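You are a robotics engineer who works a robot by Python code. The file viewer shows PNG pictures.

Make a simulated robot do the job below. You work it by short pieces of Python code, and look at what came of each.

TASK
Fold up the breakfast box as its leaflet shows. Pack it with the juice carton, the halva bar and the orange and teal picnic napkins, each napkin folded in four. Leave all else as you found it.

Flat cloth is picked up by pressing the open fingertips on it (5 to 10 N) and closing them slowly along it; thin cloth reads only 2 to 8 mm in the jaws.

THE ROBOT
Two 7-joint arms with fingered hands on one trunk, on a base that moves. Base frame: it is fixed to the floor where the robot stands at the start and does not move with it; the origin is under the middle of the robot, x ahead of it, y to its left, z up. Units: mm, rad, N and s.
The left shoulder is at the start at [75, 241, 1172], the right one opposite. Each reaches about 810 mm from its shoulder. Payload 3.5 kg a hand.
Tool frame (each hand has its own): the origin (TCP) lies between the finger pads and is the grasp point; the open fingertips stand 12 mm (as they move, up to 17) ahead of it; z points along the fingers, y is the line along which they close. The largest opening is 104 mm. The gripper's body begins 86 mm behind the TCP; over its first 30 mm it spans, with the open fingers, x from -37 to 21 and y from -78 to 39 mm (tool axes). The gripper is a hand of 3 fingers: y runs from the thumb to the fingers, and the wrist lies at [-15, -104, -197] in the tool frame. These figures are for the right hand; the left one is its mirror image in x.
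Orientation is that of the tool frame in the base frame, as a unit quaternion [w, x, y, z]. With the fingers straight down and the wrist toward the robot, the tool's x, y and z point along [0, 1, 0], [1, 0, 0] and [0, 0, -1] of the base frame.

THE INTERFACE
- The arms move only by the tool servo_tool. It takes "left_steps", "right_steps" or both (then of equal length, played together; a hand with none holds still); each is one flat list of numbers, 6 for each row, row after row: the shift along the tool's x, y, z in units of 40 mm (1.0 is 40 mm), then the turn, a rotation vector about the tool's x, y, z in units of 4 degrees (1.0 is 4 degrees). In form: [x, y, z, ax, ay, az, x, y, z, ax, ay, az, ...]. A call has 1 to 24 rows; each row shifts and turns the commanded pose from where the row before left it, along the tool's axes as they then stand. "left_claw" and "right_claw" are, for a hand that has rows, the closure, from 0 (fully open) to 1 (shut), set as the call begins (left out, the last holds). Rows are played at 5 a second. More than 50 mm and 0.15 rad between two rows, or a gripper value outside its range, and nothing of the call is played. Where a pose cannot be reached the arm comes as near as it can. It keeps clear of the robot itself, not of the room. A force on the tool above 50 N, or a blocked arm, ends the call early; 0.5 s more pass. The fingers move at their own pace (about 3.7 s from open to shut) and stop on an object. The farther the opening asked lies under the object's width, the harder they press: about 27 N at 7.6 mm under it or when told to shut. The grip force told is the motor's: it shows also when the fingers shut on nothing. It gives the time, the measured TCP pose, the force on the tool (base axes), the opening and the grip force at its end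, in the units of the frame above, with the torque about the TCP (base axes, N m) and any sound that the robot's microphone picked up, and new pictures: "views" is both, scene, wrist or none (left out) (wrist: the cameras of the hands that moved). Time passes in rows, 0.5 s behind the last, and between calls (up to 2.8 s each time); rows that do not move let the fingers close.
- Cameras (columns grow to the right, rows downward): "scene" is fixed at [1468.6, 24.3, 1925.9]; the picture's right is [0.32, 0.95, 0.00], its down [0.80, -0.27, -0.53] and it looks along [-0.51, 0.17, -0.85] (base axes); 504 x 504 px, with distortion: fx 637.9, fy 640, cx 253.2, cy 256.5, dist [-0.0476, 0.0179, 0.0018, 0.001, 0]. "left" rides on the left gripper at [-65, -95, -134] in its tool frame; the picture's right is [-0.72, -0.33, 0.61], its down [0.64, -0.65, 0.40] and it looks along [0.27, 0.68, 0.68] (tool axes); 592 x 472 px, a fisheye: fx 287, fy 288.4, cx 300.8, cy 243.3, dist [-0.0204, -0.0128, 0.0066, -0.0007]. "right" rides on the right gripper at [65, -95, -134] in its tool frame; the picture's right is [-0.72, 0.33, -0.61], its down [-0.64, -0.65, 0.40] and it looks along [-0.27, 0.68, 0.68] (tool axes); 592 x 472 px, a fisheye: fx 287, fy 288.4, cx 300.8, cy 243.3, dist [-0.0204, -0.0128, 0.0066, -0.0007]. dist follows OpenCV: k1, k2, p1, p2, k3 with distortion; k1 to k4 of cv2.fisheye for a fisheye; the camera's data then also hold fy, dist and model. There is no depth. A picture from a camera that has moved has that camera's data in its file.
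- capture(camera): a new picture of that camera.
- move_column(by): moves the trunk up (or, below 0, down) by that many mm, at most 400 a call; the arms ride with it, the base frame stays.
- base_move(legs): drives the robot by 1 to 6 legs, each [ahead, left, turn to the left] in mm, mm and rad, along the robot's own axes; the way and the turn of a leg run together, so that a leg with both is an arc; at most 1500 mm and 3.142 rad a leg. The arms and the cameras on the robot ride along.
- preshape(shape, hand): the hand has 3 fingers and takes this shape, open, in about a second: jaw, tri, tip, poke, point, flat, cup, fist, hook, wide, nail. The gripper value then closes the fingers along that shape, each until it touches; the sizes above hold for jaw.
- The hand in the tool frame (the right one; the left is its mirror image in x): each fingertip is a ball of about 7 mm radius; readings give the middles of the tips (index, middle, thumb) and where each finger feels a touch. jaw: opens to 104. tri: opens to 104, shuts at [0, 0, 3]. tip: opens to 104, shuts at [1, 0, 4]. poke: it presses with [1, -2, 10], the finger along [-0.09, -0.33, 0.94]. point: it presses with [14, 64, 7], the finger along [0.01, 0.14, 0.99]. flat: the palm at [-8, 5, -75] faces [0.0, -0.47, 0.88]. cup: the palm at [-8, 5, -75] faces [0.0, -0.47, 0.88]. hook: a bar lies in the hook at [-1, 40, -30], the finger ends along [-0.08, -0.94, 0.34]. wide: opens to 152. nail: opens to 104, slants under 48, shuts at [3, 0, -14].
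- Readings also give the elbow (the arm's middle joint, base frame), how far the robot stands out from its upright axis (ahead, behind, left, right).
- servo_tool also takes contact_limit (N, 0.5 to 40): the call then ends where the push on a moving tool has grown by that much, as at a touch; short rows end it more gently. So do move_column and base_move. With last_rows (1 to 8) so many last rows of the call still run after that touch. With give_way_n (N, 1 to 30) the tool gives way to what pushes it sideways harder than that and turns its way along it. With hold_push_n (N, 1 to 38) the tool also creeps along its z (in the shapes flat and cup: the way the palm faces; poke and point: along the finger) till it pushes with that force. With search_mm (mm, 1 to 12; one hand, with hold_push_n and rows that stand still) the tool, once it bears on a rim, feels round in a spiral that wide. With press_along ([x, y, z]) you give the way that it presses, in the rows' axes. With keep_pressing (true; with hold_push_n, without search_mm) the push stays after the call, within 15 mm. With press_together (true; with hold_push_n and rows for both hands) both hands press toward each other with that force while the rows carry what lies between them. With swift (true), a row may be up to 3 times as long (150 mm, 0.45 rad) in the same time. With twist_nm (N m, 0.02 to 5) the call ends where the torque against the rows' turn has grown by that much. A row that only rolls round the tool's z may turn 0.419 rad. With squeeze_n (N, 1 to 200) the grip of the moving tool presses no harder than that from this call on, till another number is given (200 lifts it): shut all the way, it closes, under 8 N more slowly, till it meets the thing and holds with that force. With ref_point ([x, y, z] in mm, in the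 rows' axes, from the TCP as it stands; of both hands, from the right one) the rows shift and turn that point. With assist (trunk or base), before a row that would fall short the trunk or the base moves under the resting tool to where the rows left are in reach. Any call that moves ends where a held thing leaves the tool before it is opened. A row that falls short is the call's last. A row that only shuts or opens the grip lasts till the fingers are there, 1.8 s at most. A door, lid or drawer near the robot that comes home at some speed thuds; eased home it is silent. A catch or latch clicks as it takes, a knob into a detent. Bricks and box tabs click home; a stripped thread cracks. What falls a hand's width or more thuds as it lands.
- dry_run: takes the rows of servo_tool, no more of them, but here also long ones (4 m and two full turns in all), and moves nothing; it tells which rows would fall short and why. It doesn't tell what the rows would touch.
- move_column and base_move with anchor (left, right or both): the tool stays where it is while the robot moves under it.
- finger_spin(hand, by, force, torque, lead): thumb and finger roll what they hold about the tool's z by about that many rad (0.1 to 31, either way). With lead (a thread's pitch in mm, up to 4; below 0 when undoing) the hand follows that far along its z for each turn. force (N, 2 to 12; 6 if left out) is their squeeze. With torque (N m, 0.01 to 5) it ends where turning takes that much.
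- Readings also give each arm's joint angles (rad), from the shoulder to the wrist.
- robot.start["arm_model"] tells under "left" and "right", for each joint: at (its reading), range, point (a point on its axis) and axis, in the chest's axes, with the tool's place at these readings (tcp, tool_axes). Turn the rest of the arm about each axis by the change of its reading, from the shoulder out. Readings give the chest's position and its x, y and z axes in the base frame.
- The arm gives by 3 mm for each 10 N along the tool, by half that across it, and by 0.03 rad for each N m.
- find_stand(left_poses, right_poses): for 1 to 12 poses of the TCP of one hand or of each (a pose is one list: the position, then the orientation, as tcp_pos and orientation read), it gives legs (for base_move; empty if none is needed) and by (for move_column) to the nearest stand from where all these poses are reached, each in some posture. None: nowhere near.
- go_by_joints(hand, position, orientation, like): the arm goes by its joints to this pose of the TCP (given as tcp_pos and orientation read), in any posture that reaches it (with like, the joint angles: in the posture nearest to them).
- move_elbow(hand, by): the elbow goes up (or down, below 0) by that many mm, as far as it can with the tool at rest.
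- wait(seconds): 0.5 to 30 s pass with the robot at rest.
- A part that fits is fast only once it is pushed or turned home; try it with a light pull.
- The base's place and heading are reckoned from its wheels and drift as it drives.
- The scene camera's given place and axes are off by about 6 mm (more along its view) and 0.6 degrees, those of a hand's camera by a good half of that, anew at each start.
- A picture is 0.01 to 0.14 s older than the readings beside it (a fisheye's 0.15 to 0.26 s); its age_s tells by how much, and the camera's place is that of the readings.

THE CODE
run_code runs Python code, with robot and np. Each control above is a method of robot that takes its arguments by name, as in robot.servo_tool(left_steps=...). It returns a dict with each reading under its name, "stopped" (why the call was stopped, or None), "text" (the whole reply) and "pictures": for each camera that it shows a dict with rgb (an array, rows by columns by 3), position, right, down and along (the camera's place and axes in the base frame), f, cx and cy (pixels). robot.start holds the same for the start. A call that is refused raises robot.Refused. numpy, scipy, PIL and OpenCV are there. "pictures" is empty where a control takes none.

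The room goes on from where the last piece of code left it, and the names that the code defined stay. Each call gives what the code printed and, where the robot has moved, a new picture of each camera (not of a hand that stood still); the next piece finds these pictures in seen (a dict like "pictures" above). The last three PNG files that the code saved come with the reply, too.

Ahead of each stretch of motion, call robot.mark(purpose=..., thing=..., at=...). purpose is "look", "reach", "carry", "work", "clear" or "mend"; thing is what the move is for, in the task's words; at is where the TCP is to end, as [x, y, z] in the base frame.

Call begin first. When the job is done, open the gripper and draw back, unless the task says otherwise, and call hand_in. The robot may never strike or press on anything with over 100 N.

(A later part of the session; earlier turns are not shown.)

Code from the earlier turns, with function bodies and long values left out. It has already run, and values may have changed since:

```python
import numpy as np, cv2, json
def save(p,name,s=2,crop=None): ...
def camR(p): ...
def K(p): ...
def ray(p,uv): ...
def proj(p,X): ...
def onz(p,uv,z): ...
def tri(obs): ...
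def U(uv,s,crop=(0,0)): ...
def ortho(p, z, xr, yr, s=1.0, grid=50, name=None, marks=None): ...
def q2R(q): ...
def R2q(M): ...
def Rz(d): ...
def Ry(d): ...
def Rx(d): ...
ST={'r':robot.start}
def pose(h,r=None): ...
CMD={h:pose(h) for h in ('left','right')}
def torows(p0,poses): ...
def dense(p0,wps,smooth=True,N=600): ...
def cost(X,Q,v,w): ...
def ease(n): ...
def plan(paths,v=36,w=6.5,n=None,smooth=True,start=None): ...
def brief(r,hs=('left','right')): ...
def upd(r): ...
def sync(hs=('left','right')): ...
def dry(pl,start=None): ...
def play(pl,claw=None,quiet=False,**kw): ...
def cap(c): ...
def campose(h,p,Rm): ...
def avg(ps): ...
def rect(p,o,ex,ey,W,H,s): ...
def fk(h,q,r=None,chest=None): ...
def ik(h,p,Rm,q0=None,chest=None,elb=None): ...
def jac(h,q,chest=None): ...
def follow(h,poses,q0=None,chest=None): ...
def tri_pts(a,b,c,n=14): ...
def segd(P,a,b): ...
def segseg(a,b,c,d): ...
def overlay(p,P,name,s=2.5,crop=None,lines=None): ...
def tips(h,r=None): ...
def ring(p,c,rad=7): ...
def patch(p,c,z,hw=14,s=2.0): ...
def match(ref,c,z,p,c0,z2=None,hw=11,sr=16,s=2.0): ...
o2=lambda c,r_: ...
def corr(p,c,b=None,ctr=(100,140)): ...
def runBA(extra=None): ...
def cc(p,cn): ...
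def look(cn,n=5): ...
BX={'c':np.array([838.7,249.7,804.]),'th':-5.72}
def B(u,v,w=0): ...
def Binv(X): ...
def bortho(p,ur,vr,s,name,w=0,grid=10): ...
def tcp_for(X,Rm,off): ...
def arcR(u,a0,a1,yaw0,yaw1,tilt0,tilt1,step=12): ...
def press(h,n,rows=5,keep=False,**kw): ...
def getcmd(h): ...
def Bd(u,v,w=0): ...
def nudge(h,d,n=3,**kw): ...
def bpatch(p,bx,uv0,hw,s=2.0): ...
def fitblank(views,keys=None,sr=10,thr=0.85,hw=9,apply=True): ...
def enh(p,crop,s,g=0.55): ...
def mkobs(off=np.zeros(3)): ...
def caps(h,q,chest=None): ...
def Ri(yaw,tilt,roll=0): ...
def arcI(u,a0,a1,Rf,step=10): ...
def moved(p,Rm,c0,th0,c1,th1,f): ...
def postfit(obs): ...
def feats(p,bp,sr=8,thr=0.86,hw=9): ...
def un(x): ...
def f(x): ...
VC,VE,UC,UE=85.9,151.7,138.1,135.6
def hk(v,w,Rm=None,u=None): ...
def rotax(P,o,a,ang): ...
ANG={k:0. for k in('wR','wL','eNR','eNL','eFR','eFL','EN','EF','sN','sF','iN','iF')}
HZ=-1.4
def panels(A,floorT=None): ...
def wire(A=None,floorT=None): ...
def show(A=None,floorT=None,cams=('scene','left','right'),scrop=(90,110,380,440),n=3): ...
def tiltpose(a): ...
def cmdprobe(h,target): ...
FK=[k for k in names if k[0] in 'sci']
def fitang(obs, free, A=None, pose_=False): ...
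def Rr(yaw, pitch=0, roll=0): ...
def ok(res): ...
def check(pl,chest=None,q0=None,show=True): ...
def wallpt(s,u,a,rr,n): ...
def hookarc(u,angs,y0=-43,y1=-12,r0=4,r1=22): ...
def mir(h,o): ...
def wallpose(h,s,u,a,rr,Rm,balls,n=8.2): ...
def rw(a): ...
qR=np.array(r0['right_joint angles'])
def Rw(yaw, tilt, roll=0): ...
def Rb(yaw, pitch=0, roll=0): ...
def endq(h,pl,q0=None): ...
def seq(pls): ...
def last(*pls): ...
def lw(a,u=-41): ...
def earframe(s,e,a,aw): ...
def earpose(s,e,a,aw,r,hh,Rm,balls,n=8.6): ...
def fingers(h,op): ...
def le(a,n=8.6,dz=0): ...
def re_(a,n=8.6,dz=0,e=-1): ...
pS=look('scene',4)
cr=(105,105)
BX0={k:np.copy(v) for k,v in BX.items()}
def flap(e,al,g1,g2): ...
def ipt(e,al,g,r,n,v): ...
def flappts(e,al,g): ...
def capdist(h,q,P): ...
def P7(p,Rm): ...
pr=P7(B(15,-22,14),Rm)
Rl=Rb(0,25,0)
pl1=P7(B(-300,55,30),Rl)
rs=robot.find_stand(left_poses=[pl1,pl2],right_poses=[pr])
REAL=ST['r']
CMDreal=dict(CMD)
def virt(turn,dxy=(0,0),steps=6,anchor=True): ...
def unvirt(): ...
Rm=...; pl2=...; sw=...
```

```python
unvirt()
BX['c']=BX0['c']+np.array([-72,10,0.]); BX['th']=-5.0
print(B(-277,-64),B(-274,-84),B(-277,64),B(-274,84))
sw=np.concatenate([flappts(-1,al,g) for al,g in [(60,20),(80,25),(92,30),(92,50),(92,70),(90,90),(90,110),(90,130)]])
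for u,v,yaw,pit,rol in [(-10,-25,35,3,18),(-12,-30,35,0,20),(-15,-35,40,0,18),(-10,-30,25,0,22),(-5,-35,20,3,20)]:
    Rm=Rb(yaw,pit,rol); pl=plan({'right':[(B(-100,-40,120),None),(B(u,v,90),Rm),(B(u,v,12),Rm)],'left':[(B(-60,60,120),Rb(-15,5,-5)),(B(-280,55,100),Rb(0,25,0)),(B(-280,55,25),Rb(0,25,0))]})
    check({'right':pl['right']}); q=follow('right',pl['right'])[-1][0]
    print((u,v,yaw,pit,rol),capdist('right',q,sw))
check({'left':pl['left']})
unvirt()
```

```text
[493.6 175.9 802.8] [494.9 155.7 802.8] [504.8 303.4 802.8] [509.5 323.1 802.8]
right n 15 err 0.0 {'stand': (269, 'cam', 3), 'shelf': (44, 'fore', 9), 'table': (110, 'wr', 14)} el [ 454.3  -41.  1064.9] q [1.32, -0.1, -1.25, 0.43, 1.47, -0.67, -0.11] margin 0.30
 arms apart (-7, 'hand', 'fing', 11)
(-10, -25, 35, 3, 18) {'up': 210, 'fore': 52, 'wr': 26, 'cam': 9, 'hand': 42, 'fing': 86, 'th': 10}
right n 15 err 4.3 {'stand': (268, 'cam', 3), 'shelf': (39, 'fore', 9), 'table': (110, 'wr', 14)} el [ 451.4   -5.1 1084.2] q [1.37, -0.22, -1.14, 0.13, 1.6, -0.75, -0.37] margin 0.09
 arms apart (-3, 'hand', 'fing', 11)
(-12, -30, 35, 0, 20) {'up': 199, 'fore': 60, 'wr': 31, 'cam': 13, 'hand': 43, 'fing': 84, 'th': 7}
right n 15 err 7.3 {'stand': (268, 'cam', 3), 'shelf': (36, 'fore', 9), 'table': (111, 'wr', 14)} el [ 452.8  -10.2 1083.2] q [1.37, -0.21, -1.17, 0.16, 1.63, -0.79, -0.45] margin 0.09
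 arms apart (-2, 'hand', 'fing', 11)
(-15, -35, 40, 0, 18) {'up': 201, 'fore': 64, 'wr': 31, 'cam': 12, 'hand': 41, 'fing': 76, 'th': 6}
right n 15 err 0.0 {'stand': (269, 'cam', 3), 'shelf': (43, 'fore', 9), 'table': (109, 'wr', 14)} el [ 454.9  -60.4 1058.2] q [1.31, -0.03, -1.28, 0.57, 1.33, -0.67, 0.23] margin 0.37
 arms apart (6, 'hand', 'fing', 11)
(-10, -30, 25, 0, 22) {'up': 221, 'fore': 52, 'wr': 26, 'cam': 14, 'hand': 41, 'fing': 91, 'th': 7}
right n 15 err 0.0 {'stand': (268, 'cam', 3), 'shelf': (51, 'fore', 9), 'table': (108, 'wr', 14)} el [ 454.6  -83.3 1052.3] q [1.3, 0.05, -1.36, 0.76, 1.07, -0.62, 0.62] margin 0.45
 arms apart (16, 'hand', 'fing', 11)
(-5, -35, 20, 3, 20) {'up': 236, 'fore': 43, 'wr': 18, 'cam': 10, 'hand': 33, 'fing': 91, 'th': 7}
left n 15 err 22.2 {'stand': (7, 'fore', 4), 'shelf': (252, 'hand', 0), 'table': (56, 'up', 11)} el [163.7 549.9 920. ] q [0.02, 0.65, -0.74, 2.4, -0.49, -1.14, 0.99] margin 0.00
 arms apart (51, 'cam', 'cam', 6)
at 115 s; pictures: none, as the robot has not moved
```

```python
def thumb4(al,g,v,Rm,op=50,e=-1,h='left'):
    p0,p1,p2,p3,d,no=flap(e,al,g/2,g/2); a3=al+g
    ae=np.radians(max(a3,42)); d_=np.array([e*np.cos(ae),np.sin(ae)]); n_=np.array([e*np.sin(ae),-np.cos(ae)])
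    q=p3-14*d_+8.6*n_
    return (tcp_for(B(q[0],v,q[1]),Rm,mir(h,[0,-8-op/2,3])),Rm)
def fing5(al,g,r,v,Rm,op=50,e=-1,h='left',n=8.6):
    p0,p1,p2,p3,d,no=flap(e,al,g/2,g/2); a3=al+g
    if a3<82:
        ae=np.radians(82); d_=np.array([e*np.cos(ae),np.sin(ae)]); n_=np.array([e*np.sin(ae),-np.cos(ae)])
        q=p3-(63.5-r)*d_+n*n_
    else: q=p2+r*d+n*no
    return (tcp_for(B(q[0],v,q[1]),Rm,mir(h,[-2.5,7.5+op/2,4])),Rm)
def near_paths(yaw,pit,v4,v5):
    R4=Rb(yaw,pit,0)
    a=thumb4(8,2,v4,R4)
    appr=[(B(-70,55,112),Rb(-8,8,-2)),(B(-200,v4,125),Rb(yaw*0.8,pit*0.8,0)),(a[0]+Bd(-22,0,45),R4),(a[0]+Bd(-26,0,2),R4)]
    s4=[a]+[thumb4(al,g,np.interp(al,[10,88],[v4,v5]),Rb(np.interp(al,[10,88],[yaw,yaw*0.6]),pit,0)) for al,g in [(18,12),(35,22),(55,25),(72,27),(86,32)]]
    tr=[thumb4(68,15,v5,Rb(yaw*0.8,pit,0)),(thumb4(55,5,v5,R4)[0]+Bd(-20,0,3),R4),(fing5(50,3,42,v5,R4)[0]+Bd(-8,0,32),R4),(fing5(50,3,42,v5,R4)[0]+Bd(-8,0,2),R4)]
    s5=[fing5(al,g,42,v5,Rb(np.interp(al+g,[60,150],[yaw,0]),pit,0)) for al,g in [(60,10),(75,22),(88,30),(91,50),(90,70),(90,90)]]
    s6=[fing5(90,g,r,v5,Rb(0,p_,0),op) for g,r,p_,op in [(110,40,14,42),(130,37,5,34),(150,35,0,24),(180,33,0,8)]]
    return appr,s4,tr,s5,s6
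for pull,yaw,pit,v4,v5 in [(62,15,22,58,35),(66,20,22,60,30),(70,20,20,60,25)]:
    BX['c']=BX0['c']+np.array([-pull,10,0.]); BX['th']=-5.0
    print('--',pull,yaw,pit)
    st=dict(CMD); pls=[]
    Rm=Rb(20,3,20); rp=(B(-6,-35,12),Rm)
    segs=near_paths(yaw,pit,v4,v5)
    for i,sg in enumerate(segs):
        pl=plan({'left':sg},start=st,v=25,w=5)
        if i==0: pl['right']=plan({'right':[(CMD['right'][0]+[-pull,10,35],None)]},n=len(pl['left']))['right']
        elif i==1:
            pr_=plan({'right':[(B(-130,-45,120),None),(B(-20,-35,90),Rm),rp]},start=st); pls.append(pr_); pl['right']=[rp]*len(pl['left'])
        else: pl['right']=[rp]*len(pl['left'])
        pls.append(pl); st={h:pl[h][-1] for h in pl}
    seq(pls)
    unvirt()
```

```text
-- 62 15 22
left n 18 err 0.0 {'stand': (25, 'fore', 4), 'shelf': (251, 'fing', 0), 'table': (60, 'up', 17)} el [231.2 534.  915.7] q [0.3, 0.6, -0.95, 2.31, -0.5, -1.51, 1.2] margin 0.09
right n 18 err 0.0 {'stand': (271, 'cam', 17), 'shelf': (106, 'fore', 0), 'table': (161, 'wr', 0)} el [ 450.8 -173.  1067.2] q [1.34, 0.35, -1.45, 1.8, 0.57, -1.23, 1.37] margin 0.70
 arms apart (-4, 'cam', 'cam', 9)
right n 9 err 0.0 {'stand': (266, 'cam', 1), 'shelf': (52, 'fore', 5), 'table': (108, 'wr', 8)} el [ 454.9  -68.7 1055.9] q [1.3, -0.0, -1.34, 0.65, 1.13, -0.61, 0.52] margin 0.40
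 arms apart (116, 'wr', 'cam', 0)
left n 11 err 0.0 {'stand': (82, 'fore', 10), 'shelf': (250, 'cam', 10), 'table': (59, 'up', 1)} el [371.6 469.3 957.7] q [0.82, 0.35, -0.77, 1.94, -0.06, -1.48, 0.88] margin 0.22
right n 11 err 0.0 {'stand': (303, 'fing', 0), 'shelf': (58, 'fore', 0), 'table': (108, 'wr', 0)} el [ 454.9  -68.7 1055.9] q [1.3, -0.0, -1.34, 0.65, 1.13, -0.61, 0.52] margin 0.40
 arms apart (62, 'th', 'cam', 10)
left n 10 err 0.0 {'stand': (86, 'fore', 0), 'shelf': (254, 'cam', 0), 'table': (52, 'up', 9)} el [275.  491.8 907.7] q [0.46, 0.45, -1.04, 2.39, -0.49, -1.77, 1.09] margin 0.07
right n 10 err 0.0 {'stand': (303, 'fing', 0), 'shelf': (58, 'fore', 0), 'table': (108, 'wr', 0)} el [ 454.9  -68.7 1055.9] q [1.3, -0.0, -1.34, 0.65, 1.13, -0.61, 0.52] margin 0.40
 arms apart (63, 'hand', 'cam', 1)
left n 9 err 0.0 {'stand': (93, 'fore', 7), 'shelf': (282, 'cam', 8), 'table': (53, 'up', 0)} el [334.2 504.9 944.5] q [0.69, 0.49, -0.85, 1.97, -0.04, -1.24, 0.91] margin 0.14
right n 9 err 0.0 {'stand': (303, 'fing', 0), 'shelf': (58, 'fore', 0), 'table': (108, 'wr', 0)} el [ 454.9  -68.7 1055.9] q [1.3, -0.0, -1.34, 0.65, 1.13, -0.61, 0.52] margin 0.40
 arms apart (44, 'hand', 'cam', 8)
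left n 7 err 0.0 {'stand': (67, 'fore', 4), 'shelf': (262, 'cam', 5), 'table': (90, 'up', 0)} el [369.5 483.1 961.7] q [0.83, 0.41, -0.83, 1.77, 0.33, -1.45, 0.77] margin 0.56
right n 7 err 0.0 {'stand': (303, 'fing', 0), 'shelf': (58, 'fore', 0), 'table': (108, 'wr', 0)} el [ 454.9  -68.7 1055.9] q [1.3, -0.0, -1.34, 0.65, 1.13, -0.61, 0.52] margin 0.40
 arms apart (44, 'hand', 'cam', 1)
-- 66 20 22
left n 19 err 0.0 {'stand': (26, 'fore', 5), 'shelf': (251, 'fing', 0), 'table': (57, 'up', 18)} el [236.3 526.8 912.7] q [0.32, 0.57, -0.99, 2.3, -0.55, -1.61, 1.25] margin 0.09
right n 19 err 0.0 {'stand': (271, 'cam', 18), 'shelf': (106, 'fore', 0), 'table': (161, 'wr', 0)} el [ 450.3 -173.8 1066.4] q [1.34, 0.35, -1.45, 1.82, 0.57, -1.24, 1.38] margin 0.70
 arms apart (-8, 'cam', 'cam', 10)
right n 9 err 0.0 {'stand': (266, 'cam', 1), 'shelf': (53, 'fore', 5), 'table': (108, 'wr', 8)} el [ 454.9  -75.6 1054.2] q [1.3, 0.02, -1.35, 0.7, 1.1, -0.61, 0.57] margin 0.42
 arms apart (113, 'wr', 'cam', 0)
left n 11 err 0.0 {'stand': (87, 'up', 10), 'shelf': (241, 'cam', 10), 'table': (57, 'up', 1)} el [373.8 460.9 956.5] q [0.82, 0.33, -0.8, 1.94, -0.11, -1.54, 0.92] margin 0.23
right n 11 err 0.0 {'stand': (304, 'fing', 10), 'shelf': (58, 'fore', 0), 'table': (108, 'wr', 0)} el [ 454.9  -75.6 1054.2] q [1.3, 0.02, -1.35, 0.7, 1.1, -0.61, 0.57] margin 0.42
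 arms apart (56, 'th', 'cam', 10)
left n 10 err 0.0 {'stand': (90, 'up', 0), 'shelf': (244, 'cam', 0), 'table': (48, 'up', 9)} el [285.6 471.2 904.2] q [0.49, 0.38, -1.1, 2.35, -0.56, -1.88, 1.14] margin 0.04
right n 10 err 0.0 {'stand': (304, 'fing', 9), 'shelf': (58, 'fore', 0), 'table': (108, 'wr', 0)} el [ 454.9  -75.6 1054.2] q [1.3, 0.02, -1.35, 0.7, 1.1, -0.61, 0.57] margin 0.42
 arms apart (60, 'th', 'cam', 0)
left n 9 err 0.0 {'stand': (95, 'fore', 7), 'shelf': (280, 'cam', 8), 'table': (50, 'up', 0)} el [336.  504.8 945.8] q [0.7, 0.49, -0.88, 1.98, -0.05, -1.25, 0.94] margin 0.13
right n 9 err 0.0 {'stand': (304, 'fing', 8), 'shelf': (58, 'fore', 0), 'table': (108, 'wr', 0)} el [ 454.9  -75.6 1054.2] q [1.3, 0.02, -1.35, 0.7, 1.1, -0.61, 0.57] margin 0.42
 arms apart (39, 'hand', 'cam', 8)
left n 7 err 0.0 {'stand': (68, 'fore', 4), 'shelf': (259, 'cam', 5), 'table': (92, 'up', 0)} el [370.2 483.  962.4] q [0.83, 0.41, -0.85, 1.78, 0.33, -1.45, 0.79] margin 0.55
right n 7 err 0.0 {'stand': (304, 'fing', 6), 'shelf': (58, 'fore', 0), 'table': (108, 'wr', 0)} el [ 454.9  -75.6 1054.2] q [1.3, 0.02, -1.35, 0.7, 1.1, -0.61, 0.57] margin 0.42
 arms apart (39, 'hand', 'cam', 1)
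-- 70 20 20
left n 19 err 0.0 {'stand': (26, 'fore', 4), 'shelf': (251, 'fing', 0), 'table': (57, 'up', 18)} el [238.  527.4 913.5] q [0.33, 0.58, -0.98, 2.31, -0.5, -1.63, 1.24] margin 0.08
right n 19 err 0.0 {'stand': (271, 'cam', 18), 'shelf': (106, 'fore', 0), 'table': (161, 'wr', 0)} el [ 449.7 -174.6 1065.7] q [1.34, 0.35, -1.45, 1.83, 0.56, -1.25, 1.39] margin 0.68
 arms apart (-8, 'cam', 'cam', 10)
right n 9 err 0.0 {'stand': (266, 'cam', 1), 'shelf': (55, 'fore', 5), 'table': (108, 'wr', 8)} el [ 454.7  -81.7 1052.7] q [1.3, 0.04, -1.36, 0.75, 1.07, -0.62, 0.61] margin 0.44
 arms apart (109, 'wr', 'cam', 0)
left n 11 err 0.0 {'stand': (86, 'up', 10), 'shelf': (237, 'cam', 10), 'table': (58, 'up', 1)} el [377.  456.1 957.8] q [0.84, 0.31, -0.8, 1.93, -0.08, -1.58, 0.91] margin 0.22
right n 11 err 0.0 {'stand': (304, 'fing', 10), 'shelf': (59, 'fore', 10), 'table': (108, 'wr', 0)} el [ 454.7  -81.7 1052.7] q [1.3, 0.04, -1.36, 0.75, 1.07, -0.62, 0.61] margin 0.44
 arms apart (51, 'th', 'cam', 10)
left n 10 err 0.0 {'stand': (89, 'up', 0), 'shelf': (241, 'cam', 0), 'table': (39, 'up', 9)} el [274.4 455.9 895.4] q [0.44, 0.32, -1.04, 2.35, -0.57, -1.88, 1.06] margin 0.03
right n 10 err 0.0 {'stand': (304, 'fing', 9), 'shelf': (59, 'fore', 9), 'table': (108, 'wr', 0)} el [ 454.7  -81.7 1052.7] q [1.3, 0.04, -1.36, 0.75, 1.07, -0.62, 0.61] margin 0.44
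 arms apart (56, 'th', 'cam', 0)
left n 9 err 0.0 {'stand': (106, 'fore', 7), 'shelf': (277, 'cam', 8), 'table': (41, 'up', 0)} el [330.2 487.9 933.7] q [0.65, 0.42, -0.8, 1.98, -0.04, -1.3, 0.84] margin 0.13
right n 9 err 0.0 {'stand': (304, 'fing', 8), 'shelf': (59, 'fore', 8), 'table': (108, 'wr', 0)} el [ 454.7  -81.7 1052.7] q [1.3, 0.04, -1.36, 0.75, 1.07, -0.62, 0.61] margin 0.44
 arms apart (34, 'hand', 'cam', 8)
left n 7 err 0.0 {'stand': (84, 'fore', 4), 'shelf': (257, 'cam', 5), 'table': (79, 'up', 0)} el [360.7 467.5 947.6] q [0.77, 0.35, -0.77, 1.8, 0.26, -1.49, 0.73] margin 0.51
right n 7 err 0.0 {'stand': (304, 'fing', 6), 'shelf': (59, 'fore', 6), 'table': (108, 'wr', 0)} el [ 454.7  -81.7 1052.7] q [1.3, 0.04, -1.36, 0.75, 1.07, -0.62, 0.61] margin 0.44
 arms apart (34, 'hand', 'cam', 0)
at 115 s; pictures: none, as the robot has not moved
```

```python
unvirt(); sync(('right',))
pull=np.array([-61,11,0.])
BX['c']=BX0['c']+pull; BX['th']=-5.0
R4=Rb(15,22,0); a4=thumb4(8,2,58,R4)
Lwait=(a4[0]+Bd(-26,0,52),R4)
unvirt()
pR0,RR0=CMD['right']
pl_l=plan({'left':[(B(-62,32,70),Rb(-20,2,-6)),(B(-110,50,112),Rb(-8,8,-2)),(B(-230,72,122),Rb(-4,15,0)),Lwait]},n=17)['left']
Rup=Rx(9)@RR0
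pl_r=plan({'right':[(pR0+[-4,0,16],Rx(5)@RR0),(pR0+pull*0.5+[0,-2,32],Rup),(pR0+pull+[0,-3,36],Rup)]},n=10)['right']
J_={'left':pl_l+[pl_l[-1]]*1,'right':[CMD['right']]*8+pl_r}
seq([J_])
for (p,Rm),(p2,_) in zip(J_['left'],J_['right']): print([Binv(p+Rm@np.array(b)).round(0).tolist() for b in ([-6,33,4],[0,-33,3])],(p2-pR0).round(0))
d=dry({'left':J_['left']})
```

```text
left n 18 err 0.0 {'stand': (32, 'fore', 5), 'shelf': (245, 'fing', 2), 'table': (53, 'up', 17)} el [237.7 518.4 908.6] q [0.31, 0.53, -0.84, 2.43, -0.44, -1.62, 1.03] margin 0.08
right n 18 err 0.0 {'stand': (289, 'cam', 7), 'shelf': (102, 'fore', 10), 'table': (160, 'wr', 7)} el [ 435.9 -197.6 1051.3] q [1.27, 0.43, -1.4, 1.84, 0.54, -1.08, 1.41] margin 0.67
 arms apart (23, 'cam', 'cam', 7)
[[-35.0, 10.0, 11.0], [-92.0, 43.0, 11.0]] [0. 0. 0.]
[[-34.0, 11.0, 31.0], [-92.0, 43.0, 31.0]] [0. 0. 0.]
[[-33.0, 13.0, 57.0], [-93.0, 43.0, 56.0]] [0. 0. 0.]
[[-36.0, 18.0, 80.0], [-97.0, 44.0, 77.0]] [0. 0. 0.]
[[-48.0, 26.0, 95.0], [-110.0, 47.0, 90.0]] [0. 0. 0.]
[[-64.0, 34.0, 107.0], [-128.0, 51.0, 100.0]] [0. 0. 0.]
[[-87.0, 42.0, 115.0], [-151.0, 56.0, 106.0]] [0. 0. 0.]
[[-112.0, 49.0, 119.0], [-176.0, 62.0, 108.0]] [0. 0. 0.]
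[[-137.0, 54.0, 122.0], [-200.0, 67.0, 110.0]] [-0.  0.  2.]
[[-162.0, 59.0, 125.0], [-225.0, 71.0, 111.0]] [-1.  0.  7.]
[[-187.0, 62.0, 126.0], [-250.0, 73.0, 111.0]] [-3.  0. 14.]
[[-212.0, 65.0, 126.0], [-275.0, 75.0, 109.0]] [-8.  0. 21.]
[[-236.0, 69.0, 118.0], [-299.0, 74.0, 99.0]] [-17.   2.  27.]
[[-257.0, 72.0, 107.0], [-320.0, 73.0, 86.0]] [-28.   3.  31.]
[[-275.0, 75.0, 94.0], [-337.0, 71.0, 72.0]] [-38.   5.  34.]
[[-287.0, 77.0, 84.0], [-349.0, 69.0, 61.0]] [-49.   6.  35.]
[[-293.0, 77.0, 80.0], [-354.0, 68.0, 56.0]] [-57.   7.  36.]
[[-293.0, 77.0, 80.0], [-354.0, 68.0, 56.0]] [-61.   8.  36.]
every row is in reach
left fingertips at the last pose, as now bent (base frame): [[559.0, 304.0, 882.0], [559.0, 322.0, 884.0], [503.0, 300.0, 860.0]]
at 115 s; pictures: scene
```

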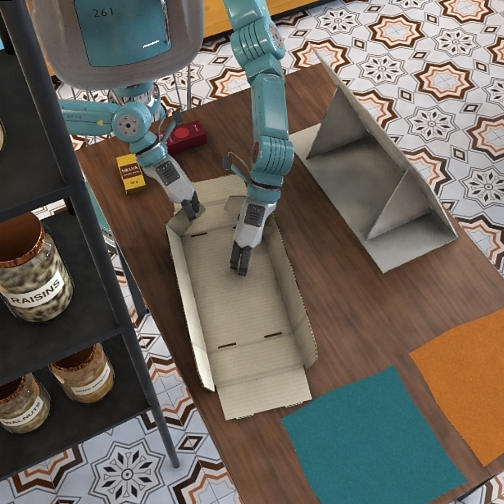

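```python
robot.mark(purpose='carry',thing='breakfast box',at=J_['right'][-1][0].tolist())
r=play(J_,claw={'left':0.49})
show(n=3,scrop=(120,100,350,420))
```

```text
t=119.5 stopped=None
 left p=[528.4 304.5 873.4] err=[ 0.3 -0.5 -0.6]/0.3deg F=[0.5, -0.4, 0.0] w=51.5 g=0.0 el=[234.0, 515.0, 906.0]
 right p=[627.8 175.5 896.8] err=[ 1.   0.5 -0.5]/0.3deg F=[-0.4, -0.2, -0.4] w=0.0 g=14.9 el=[436.0, -197.0, 1051.0]
  * right_touch: [[5.0, -4.8, 3.3], [-12.0, -5.2, 2.9], [0.4, -7.2, 3.4]]
  * left joints allow a turn about the tool's z of: [4.014, -1.047]
  * right joints allow a turn about the tool's z of: [2.618, -0.698]
at 120 s; pictures: scene, right, left, s.png, l.png, r.png
```

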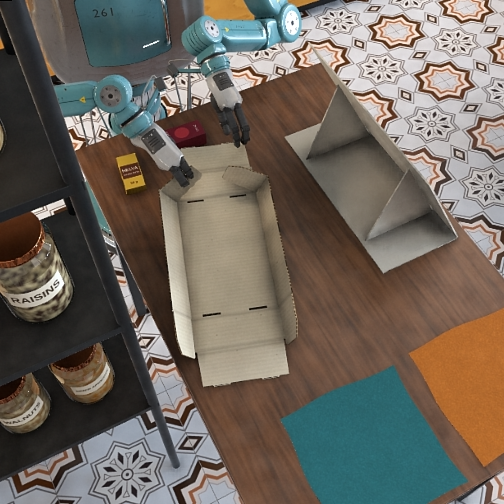

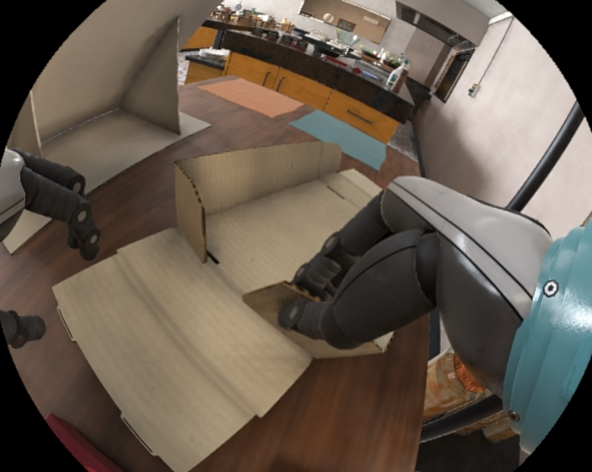

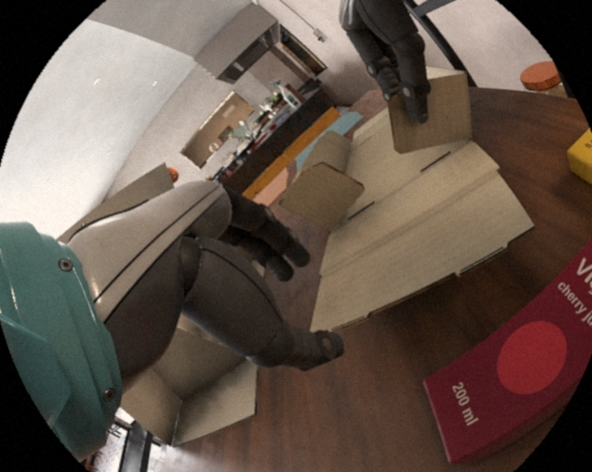

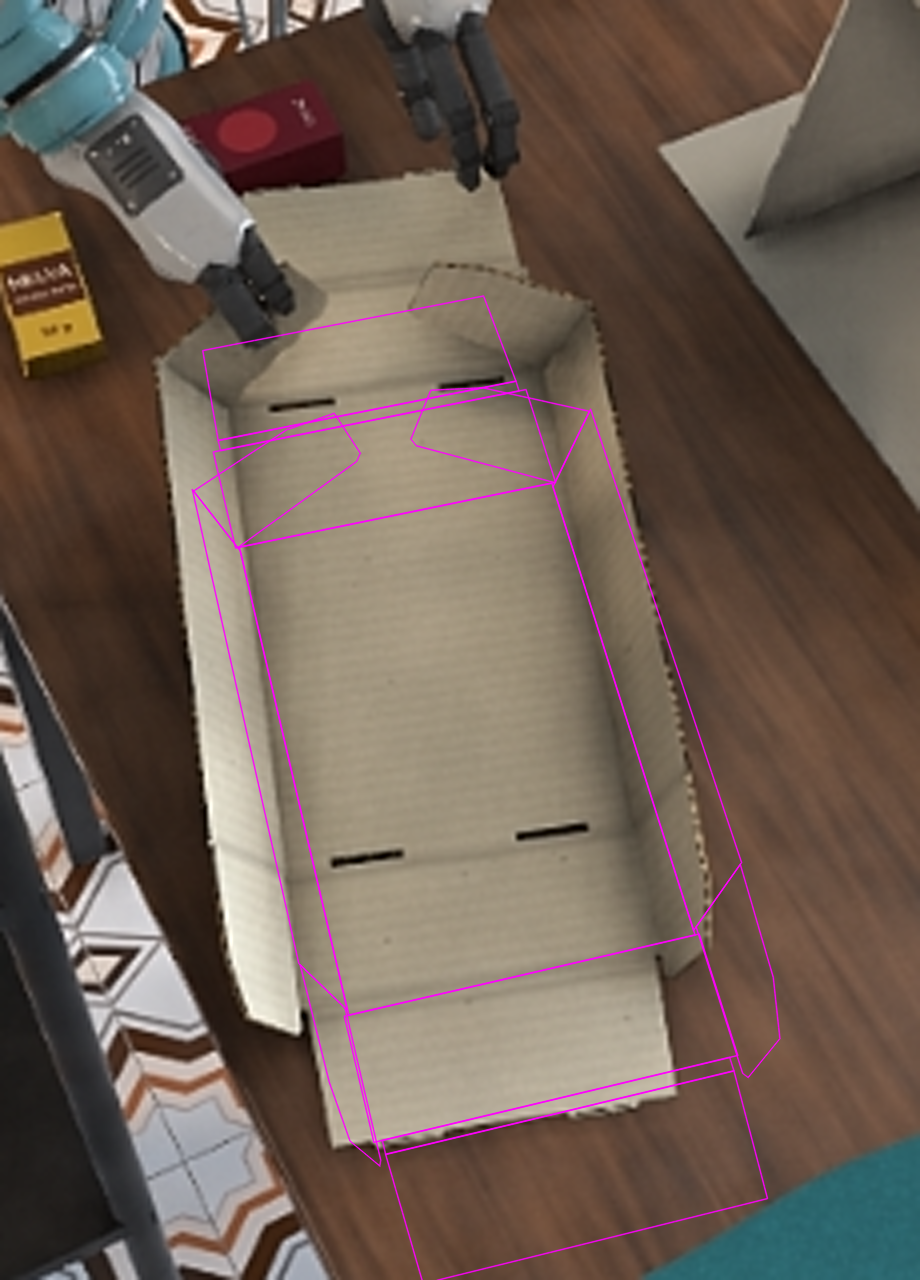

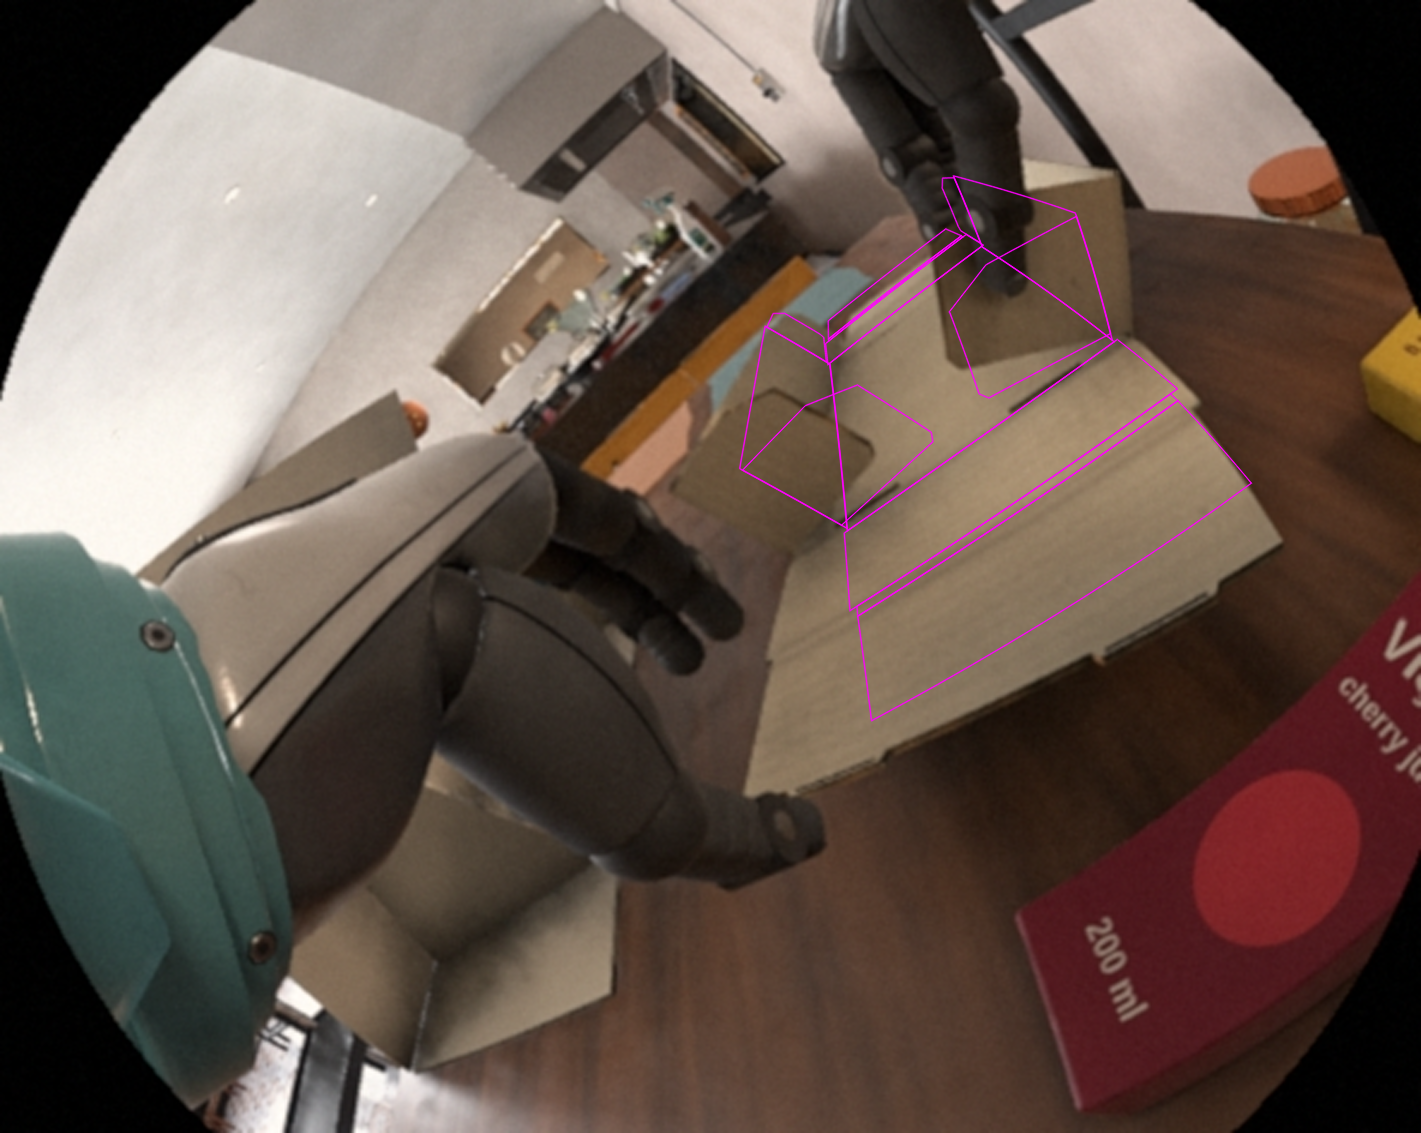

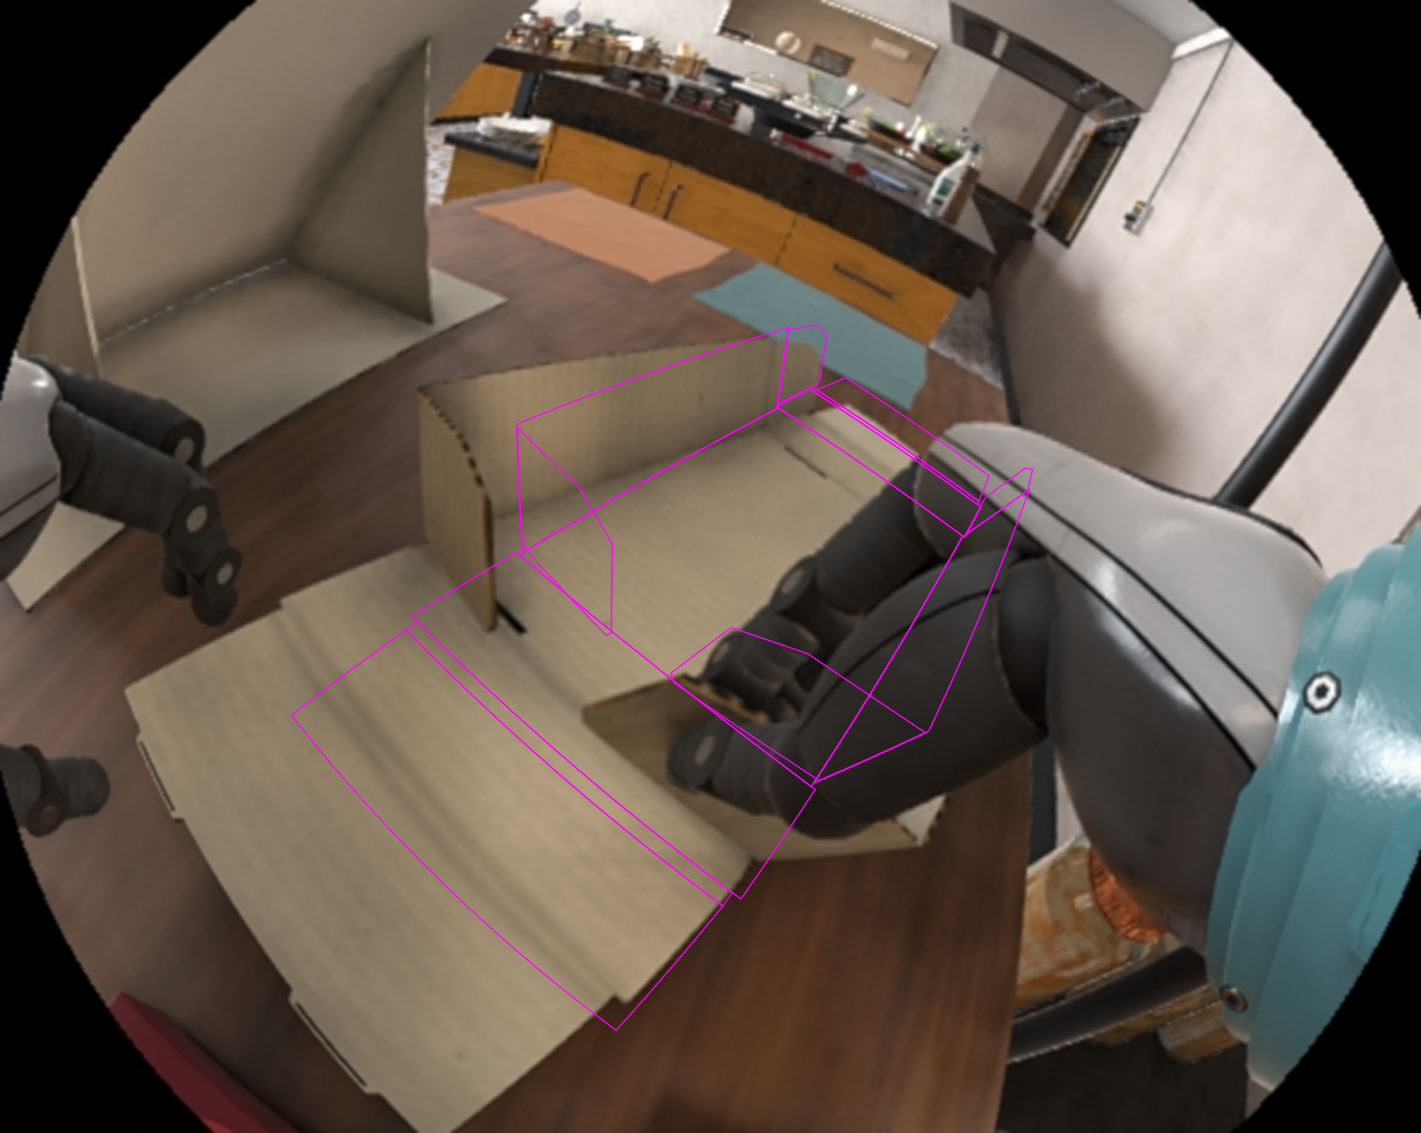

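```python
pS=look('scene',3); pL=look('left',3); pR=look('right',3)
s=2.4
for a,b in [((885,757),(176,818)),((1100,660),(291,998)),((1215,597),(368,1090)),((795,795),(138,740))]:
    print(tri([(pL,U(a,s)),(pR,U(b,s))]))
# slots: scene picture (scale 4, crop 120,100)
cs=(120,100)
print('NL slot right end',tri([(pS,U((440,387),4,cs)),(pR,U((523,631),s)),(pL,U((897,485),s))]))
print('NR slot left end',tri([(pS,U((334,402),4,cs)),(pL,U((1010,409),s))]))
print('NR slot right end',tri([(pS,U((270,408),4,cs)),(pL,U((1079,365),s))]))
print('FL slot',tri([(pS,U((587,827),4,cs)),(pR,U((786,448),s))]),tri([(pS,U((517,836),4,cs)),(pR,U((826,475),s))]))
for uv in [(335,1147),(677,1095)]: print(onz(pS,U(uv,4,cs),803))
print(tips('left'))
```

```text
(array([516.6, 279.5, 845.6]), [0.0, 0.0])
(array([507.1, 220.2, 844.5]), [0.4, 0.4])
(array([502.2, 190.2, 844.6]), [0.2, 0.2])
(array([521.3, 309.7, 844.9]), [0.0, 0.0])
NL slot right end (array([658.8, 256.5, 833.3]), [0.8, 0.6, 0.4])
NR slot left end (array([650.8, 199.4, 833.9]), [0.7, 0.7])
NR slot right end (array([644. , 165.8, 834.2]), [0.7, 0.7])
FL slot (array([924.1, 248.3, 810.8]), [0.4, 0.4]) (array([918.7, 214.3, 812.5]), [0.1, 0.1])
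[[1040.3   84.8  803. ]]
[[1066.5  243.6  803. ]]
[[561.8 304.7 881.8]
 [557.9 321.1 881.5]
 [498.4 299.7 858.9]]
at 120 s; pictures: none, as the robot has not moved
```

```python
BX['c']=np.array([785.0,207.0,802.8]); BX['th']=-9.2
sync(('left',))
R4=Rb(18,22,0); a4=thumb4(7,2,56,R4,op=52)
print(Binv(a4[0]+R4@np.array([0,-34,3])))
pl_l=plan({'left':[(a4[0]+Bd(-22,0,16),R4),(a4[0]+Bd(-12,0,1),R4),a4]},n=6)['left']
pl_r=plan({'right':[(CMD['right'][0]+[0,3,-36],Rx(-9)@CMD['right'][1])]},n=5)['right']
K_={'left':pl_l+[pl_l[-1]]*2,'right':[CMD['right']]*3+pl_r}
s1=last(K_)
RH=Rb(24,3,20); pRH=B(-4,-34,13.5)
L_=plan({'right':[(s1['right'][0]+[2,0,38],None),(B(-110,-44,112),Rb(20,4,16)),(B(-18,-35,70),RH),(pRH,RH)]},start=s1,n=11)
L_['right']=[s1['right']]*2+L_['right']
seq([K_,L_])
if seq.good:
    robot.mark(purpose='reach',thing='near end flap of the breakfast box',at=a4[0].tolist())
    r=play(K_)
    pL=look('left',2); save(pL,'l.png',2)
```

```text
[-267.6   56.     1.7]
left n 8 err 0.0 {'stand': (143, 'fing', 3), 'shelf': (350, 'cam', 7), 'table': (51, 'up', 0)} el [231.2 523.2 909.4] q [0.28, 0.55, -0.82, 2.22, -0.44, -1.39, 1.11] margin 0.09
right n 8 err 0.0 {'stand': (273, 'cam', 7), 'shelf': (141, 'fore', 0), 'table': (160, 'wr', 7)} el [ 444.  -170.  1047.9] q [1.28, 0.34, -1.47, 1.75, 0.5, -1.17, 1.38] margin 0.67
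 arms apart (81, 'wr', 'cam', 7)
right n 13 err 0.0 {'stand': (270, 'cam', 3), 'shelf': (49, 'fore', 10), 'table': (110, 'wr', 12)} el [ 456.1  -79.8 1054.6] q [1.3, 0.04, -1.34, 0.71, 1.11, -0.62, 0.55] margin 0.44
 arms apart (81, 'wr', 'cam', 1)
t=121.8 stopped=None
 left p=[558.6 309.6 824.5] err=[-1.2 -0.1  4.5]/0.3deg F=[-4.3, 1.5, 9.0] w=52.1 g=0.1 el=[233.0, 524.0, 910.0]
 right p=[627.  177.9 861. ] err=[ 0.2 -0.1 -0.3]/0.4deg F=[-0.2, -0.3, 0.5] w=0.0 g=15.0 el=[443.0, -170.0, 1045.0]
  * left_touch: [None, None, [-2.6, -36.7, 10.6]]
  * right_touch: [[4.3, -5.7, 2.6], [-11.8, -3.7, 2.9], [-0.4, -8.7, 1.7]]
  * left joints allow a turn about the tool's z of: [4.014, -1.222]
  * right joints allow a turn about the tool's z of: [2.094, -0.873]
at 122 s; pictures: scene, right, left, l.png
```

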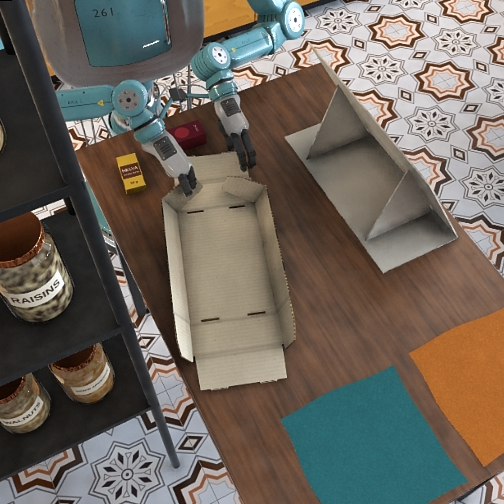

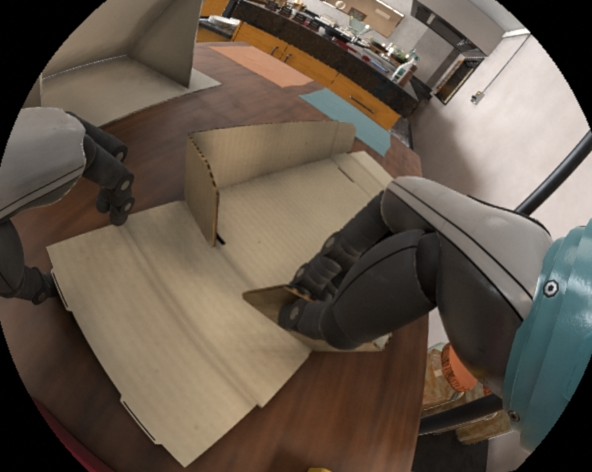

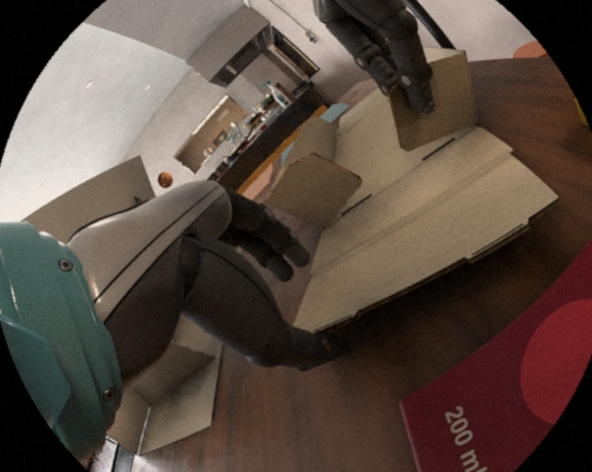

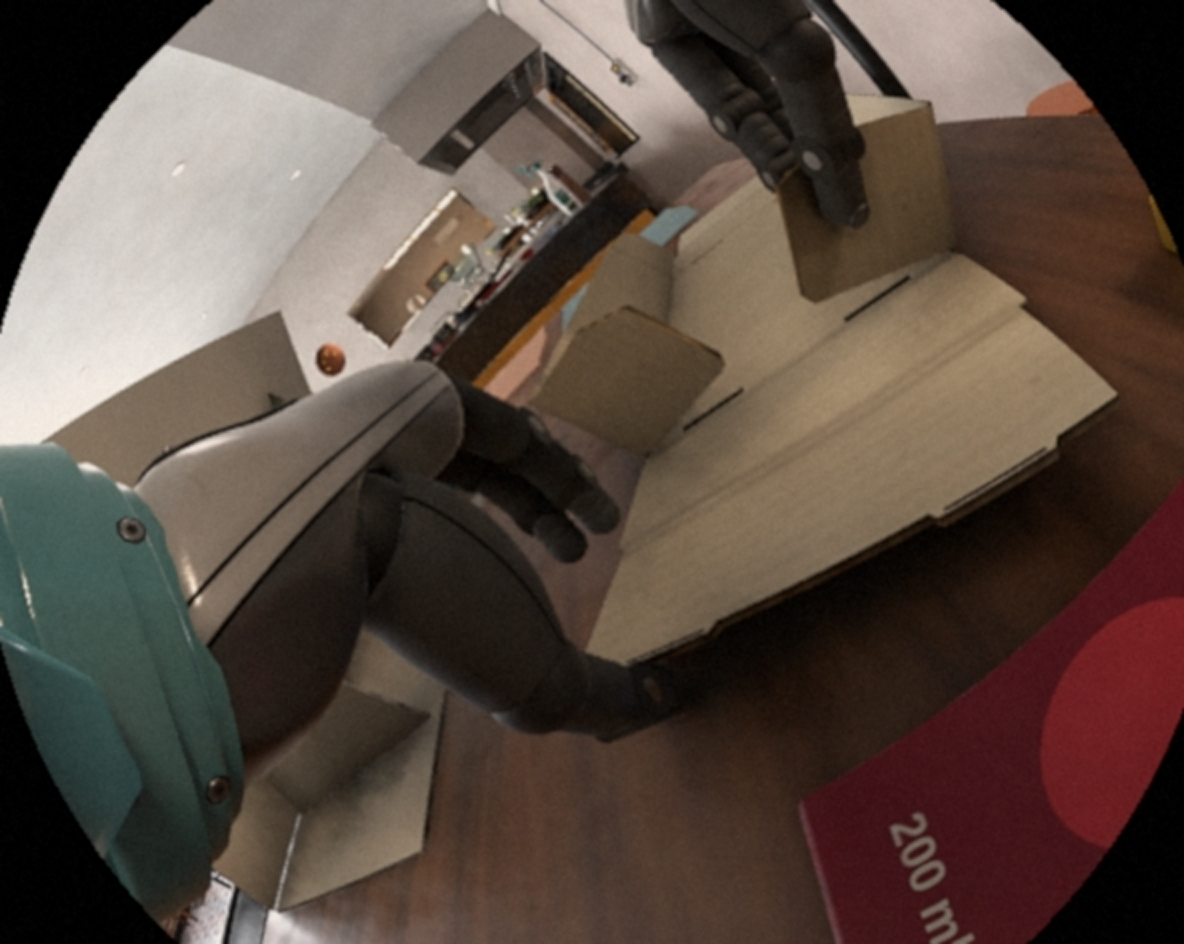

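```python
robot.mark(purpose='reach',thing='floor of the breakfast box',at=pRH.tolist())
r=play(L_,claw={'right':0.8},squeeze_n=200)
if not r['stopped']:
    robot.mark(purpose='work',thing='floor of the breakfast box',at=pRH.tolist())
    r=press('right',24,rows=5,keep=True)
pS=look('scene',3); pL=look('left',3); pR=look('right',3)
FK2=[k for k in FK if k[0]=='s' or k in('cFL','cFR','iFL','iFR')]
fitblank([pS,pL,pR],keys=FK2,sr=12)
A=dict(ANG); A['EN']=6; A['sN']=1.5; A['iN']=1.5; A['eNR']=66
show(A,n=2,scrop=(120,100,350,420))
```

```text
t=125.8 stopped=None
 left p=[559.4 310.2 824.9] err=[-0.4  0.5  4.9]/0.2deg F=[-1.8, 1.9, 9.3] w=52.7 g=0.1 el=[233.0, 524.0, 910.0]
 right p=[776.  174.7 817.5] err=[0.4 0.6 1.2]/0.3deg F=[-0.6, 0.2, 3.3] w=21.7 g=0.1 el=[455.0, -78.0, 1053.0]
  * left_touch: [None, None, [-4.0, -38.4, 11.3]]
  * right_touch: [None, [-15.2, 14.2, 11.1], None]
  * right joints allow a turn about the tool's z of: [0.698, 0.0]
t=127.3 stopped=None
 left p=[558.4 309.8 825.1] err=[-1.4  0.1  5.1]/0.4deg F=[-1.0, 2.1, 8.5] w=52.4 g=0.0 el=[232.0, 524.0, 910.0]
 right p=[777.9 175.5 816.8] err=[2.3 1.4 0.5]/0.6deg F=[-3.9, -8.1, 24.0] w=19.8 g=0.1 el=[455.0, -70.0, 1054.0]
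  * left_mean force: [-0.89, 2.25, 7.66]
  * left_touch: [None, None, [-3.5, -37.0, 10.4]]
  * right_mean force: [-2.81, -5.88, 18.82]
  * right_still pressing with: 24
  * right_touch: [None, [-15.7, 12.2, 9.9], [-6.2, -20.8, 10.4]]
  * right joints allow a turn about the tool's z of: [0.698, 0.0]
fit n=13 [792.43, 201.97, -9.66] med res 0.33
at 127 s; pictures: scene, right, s.png, l.png, r.png
```

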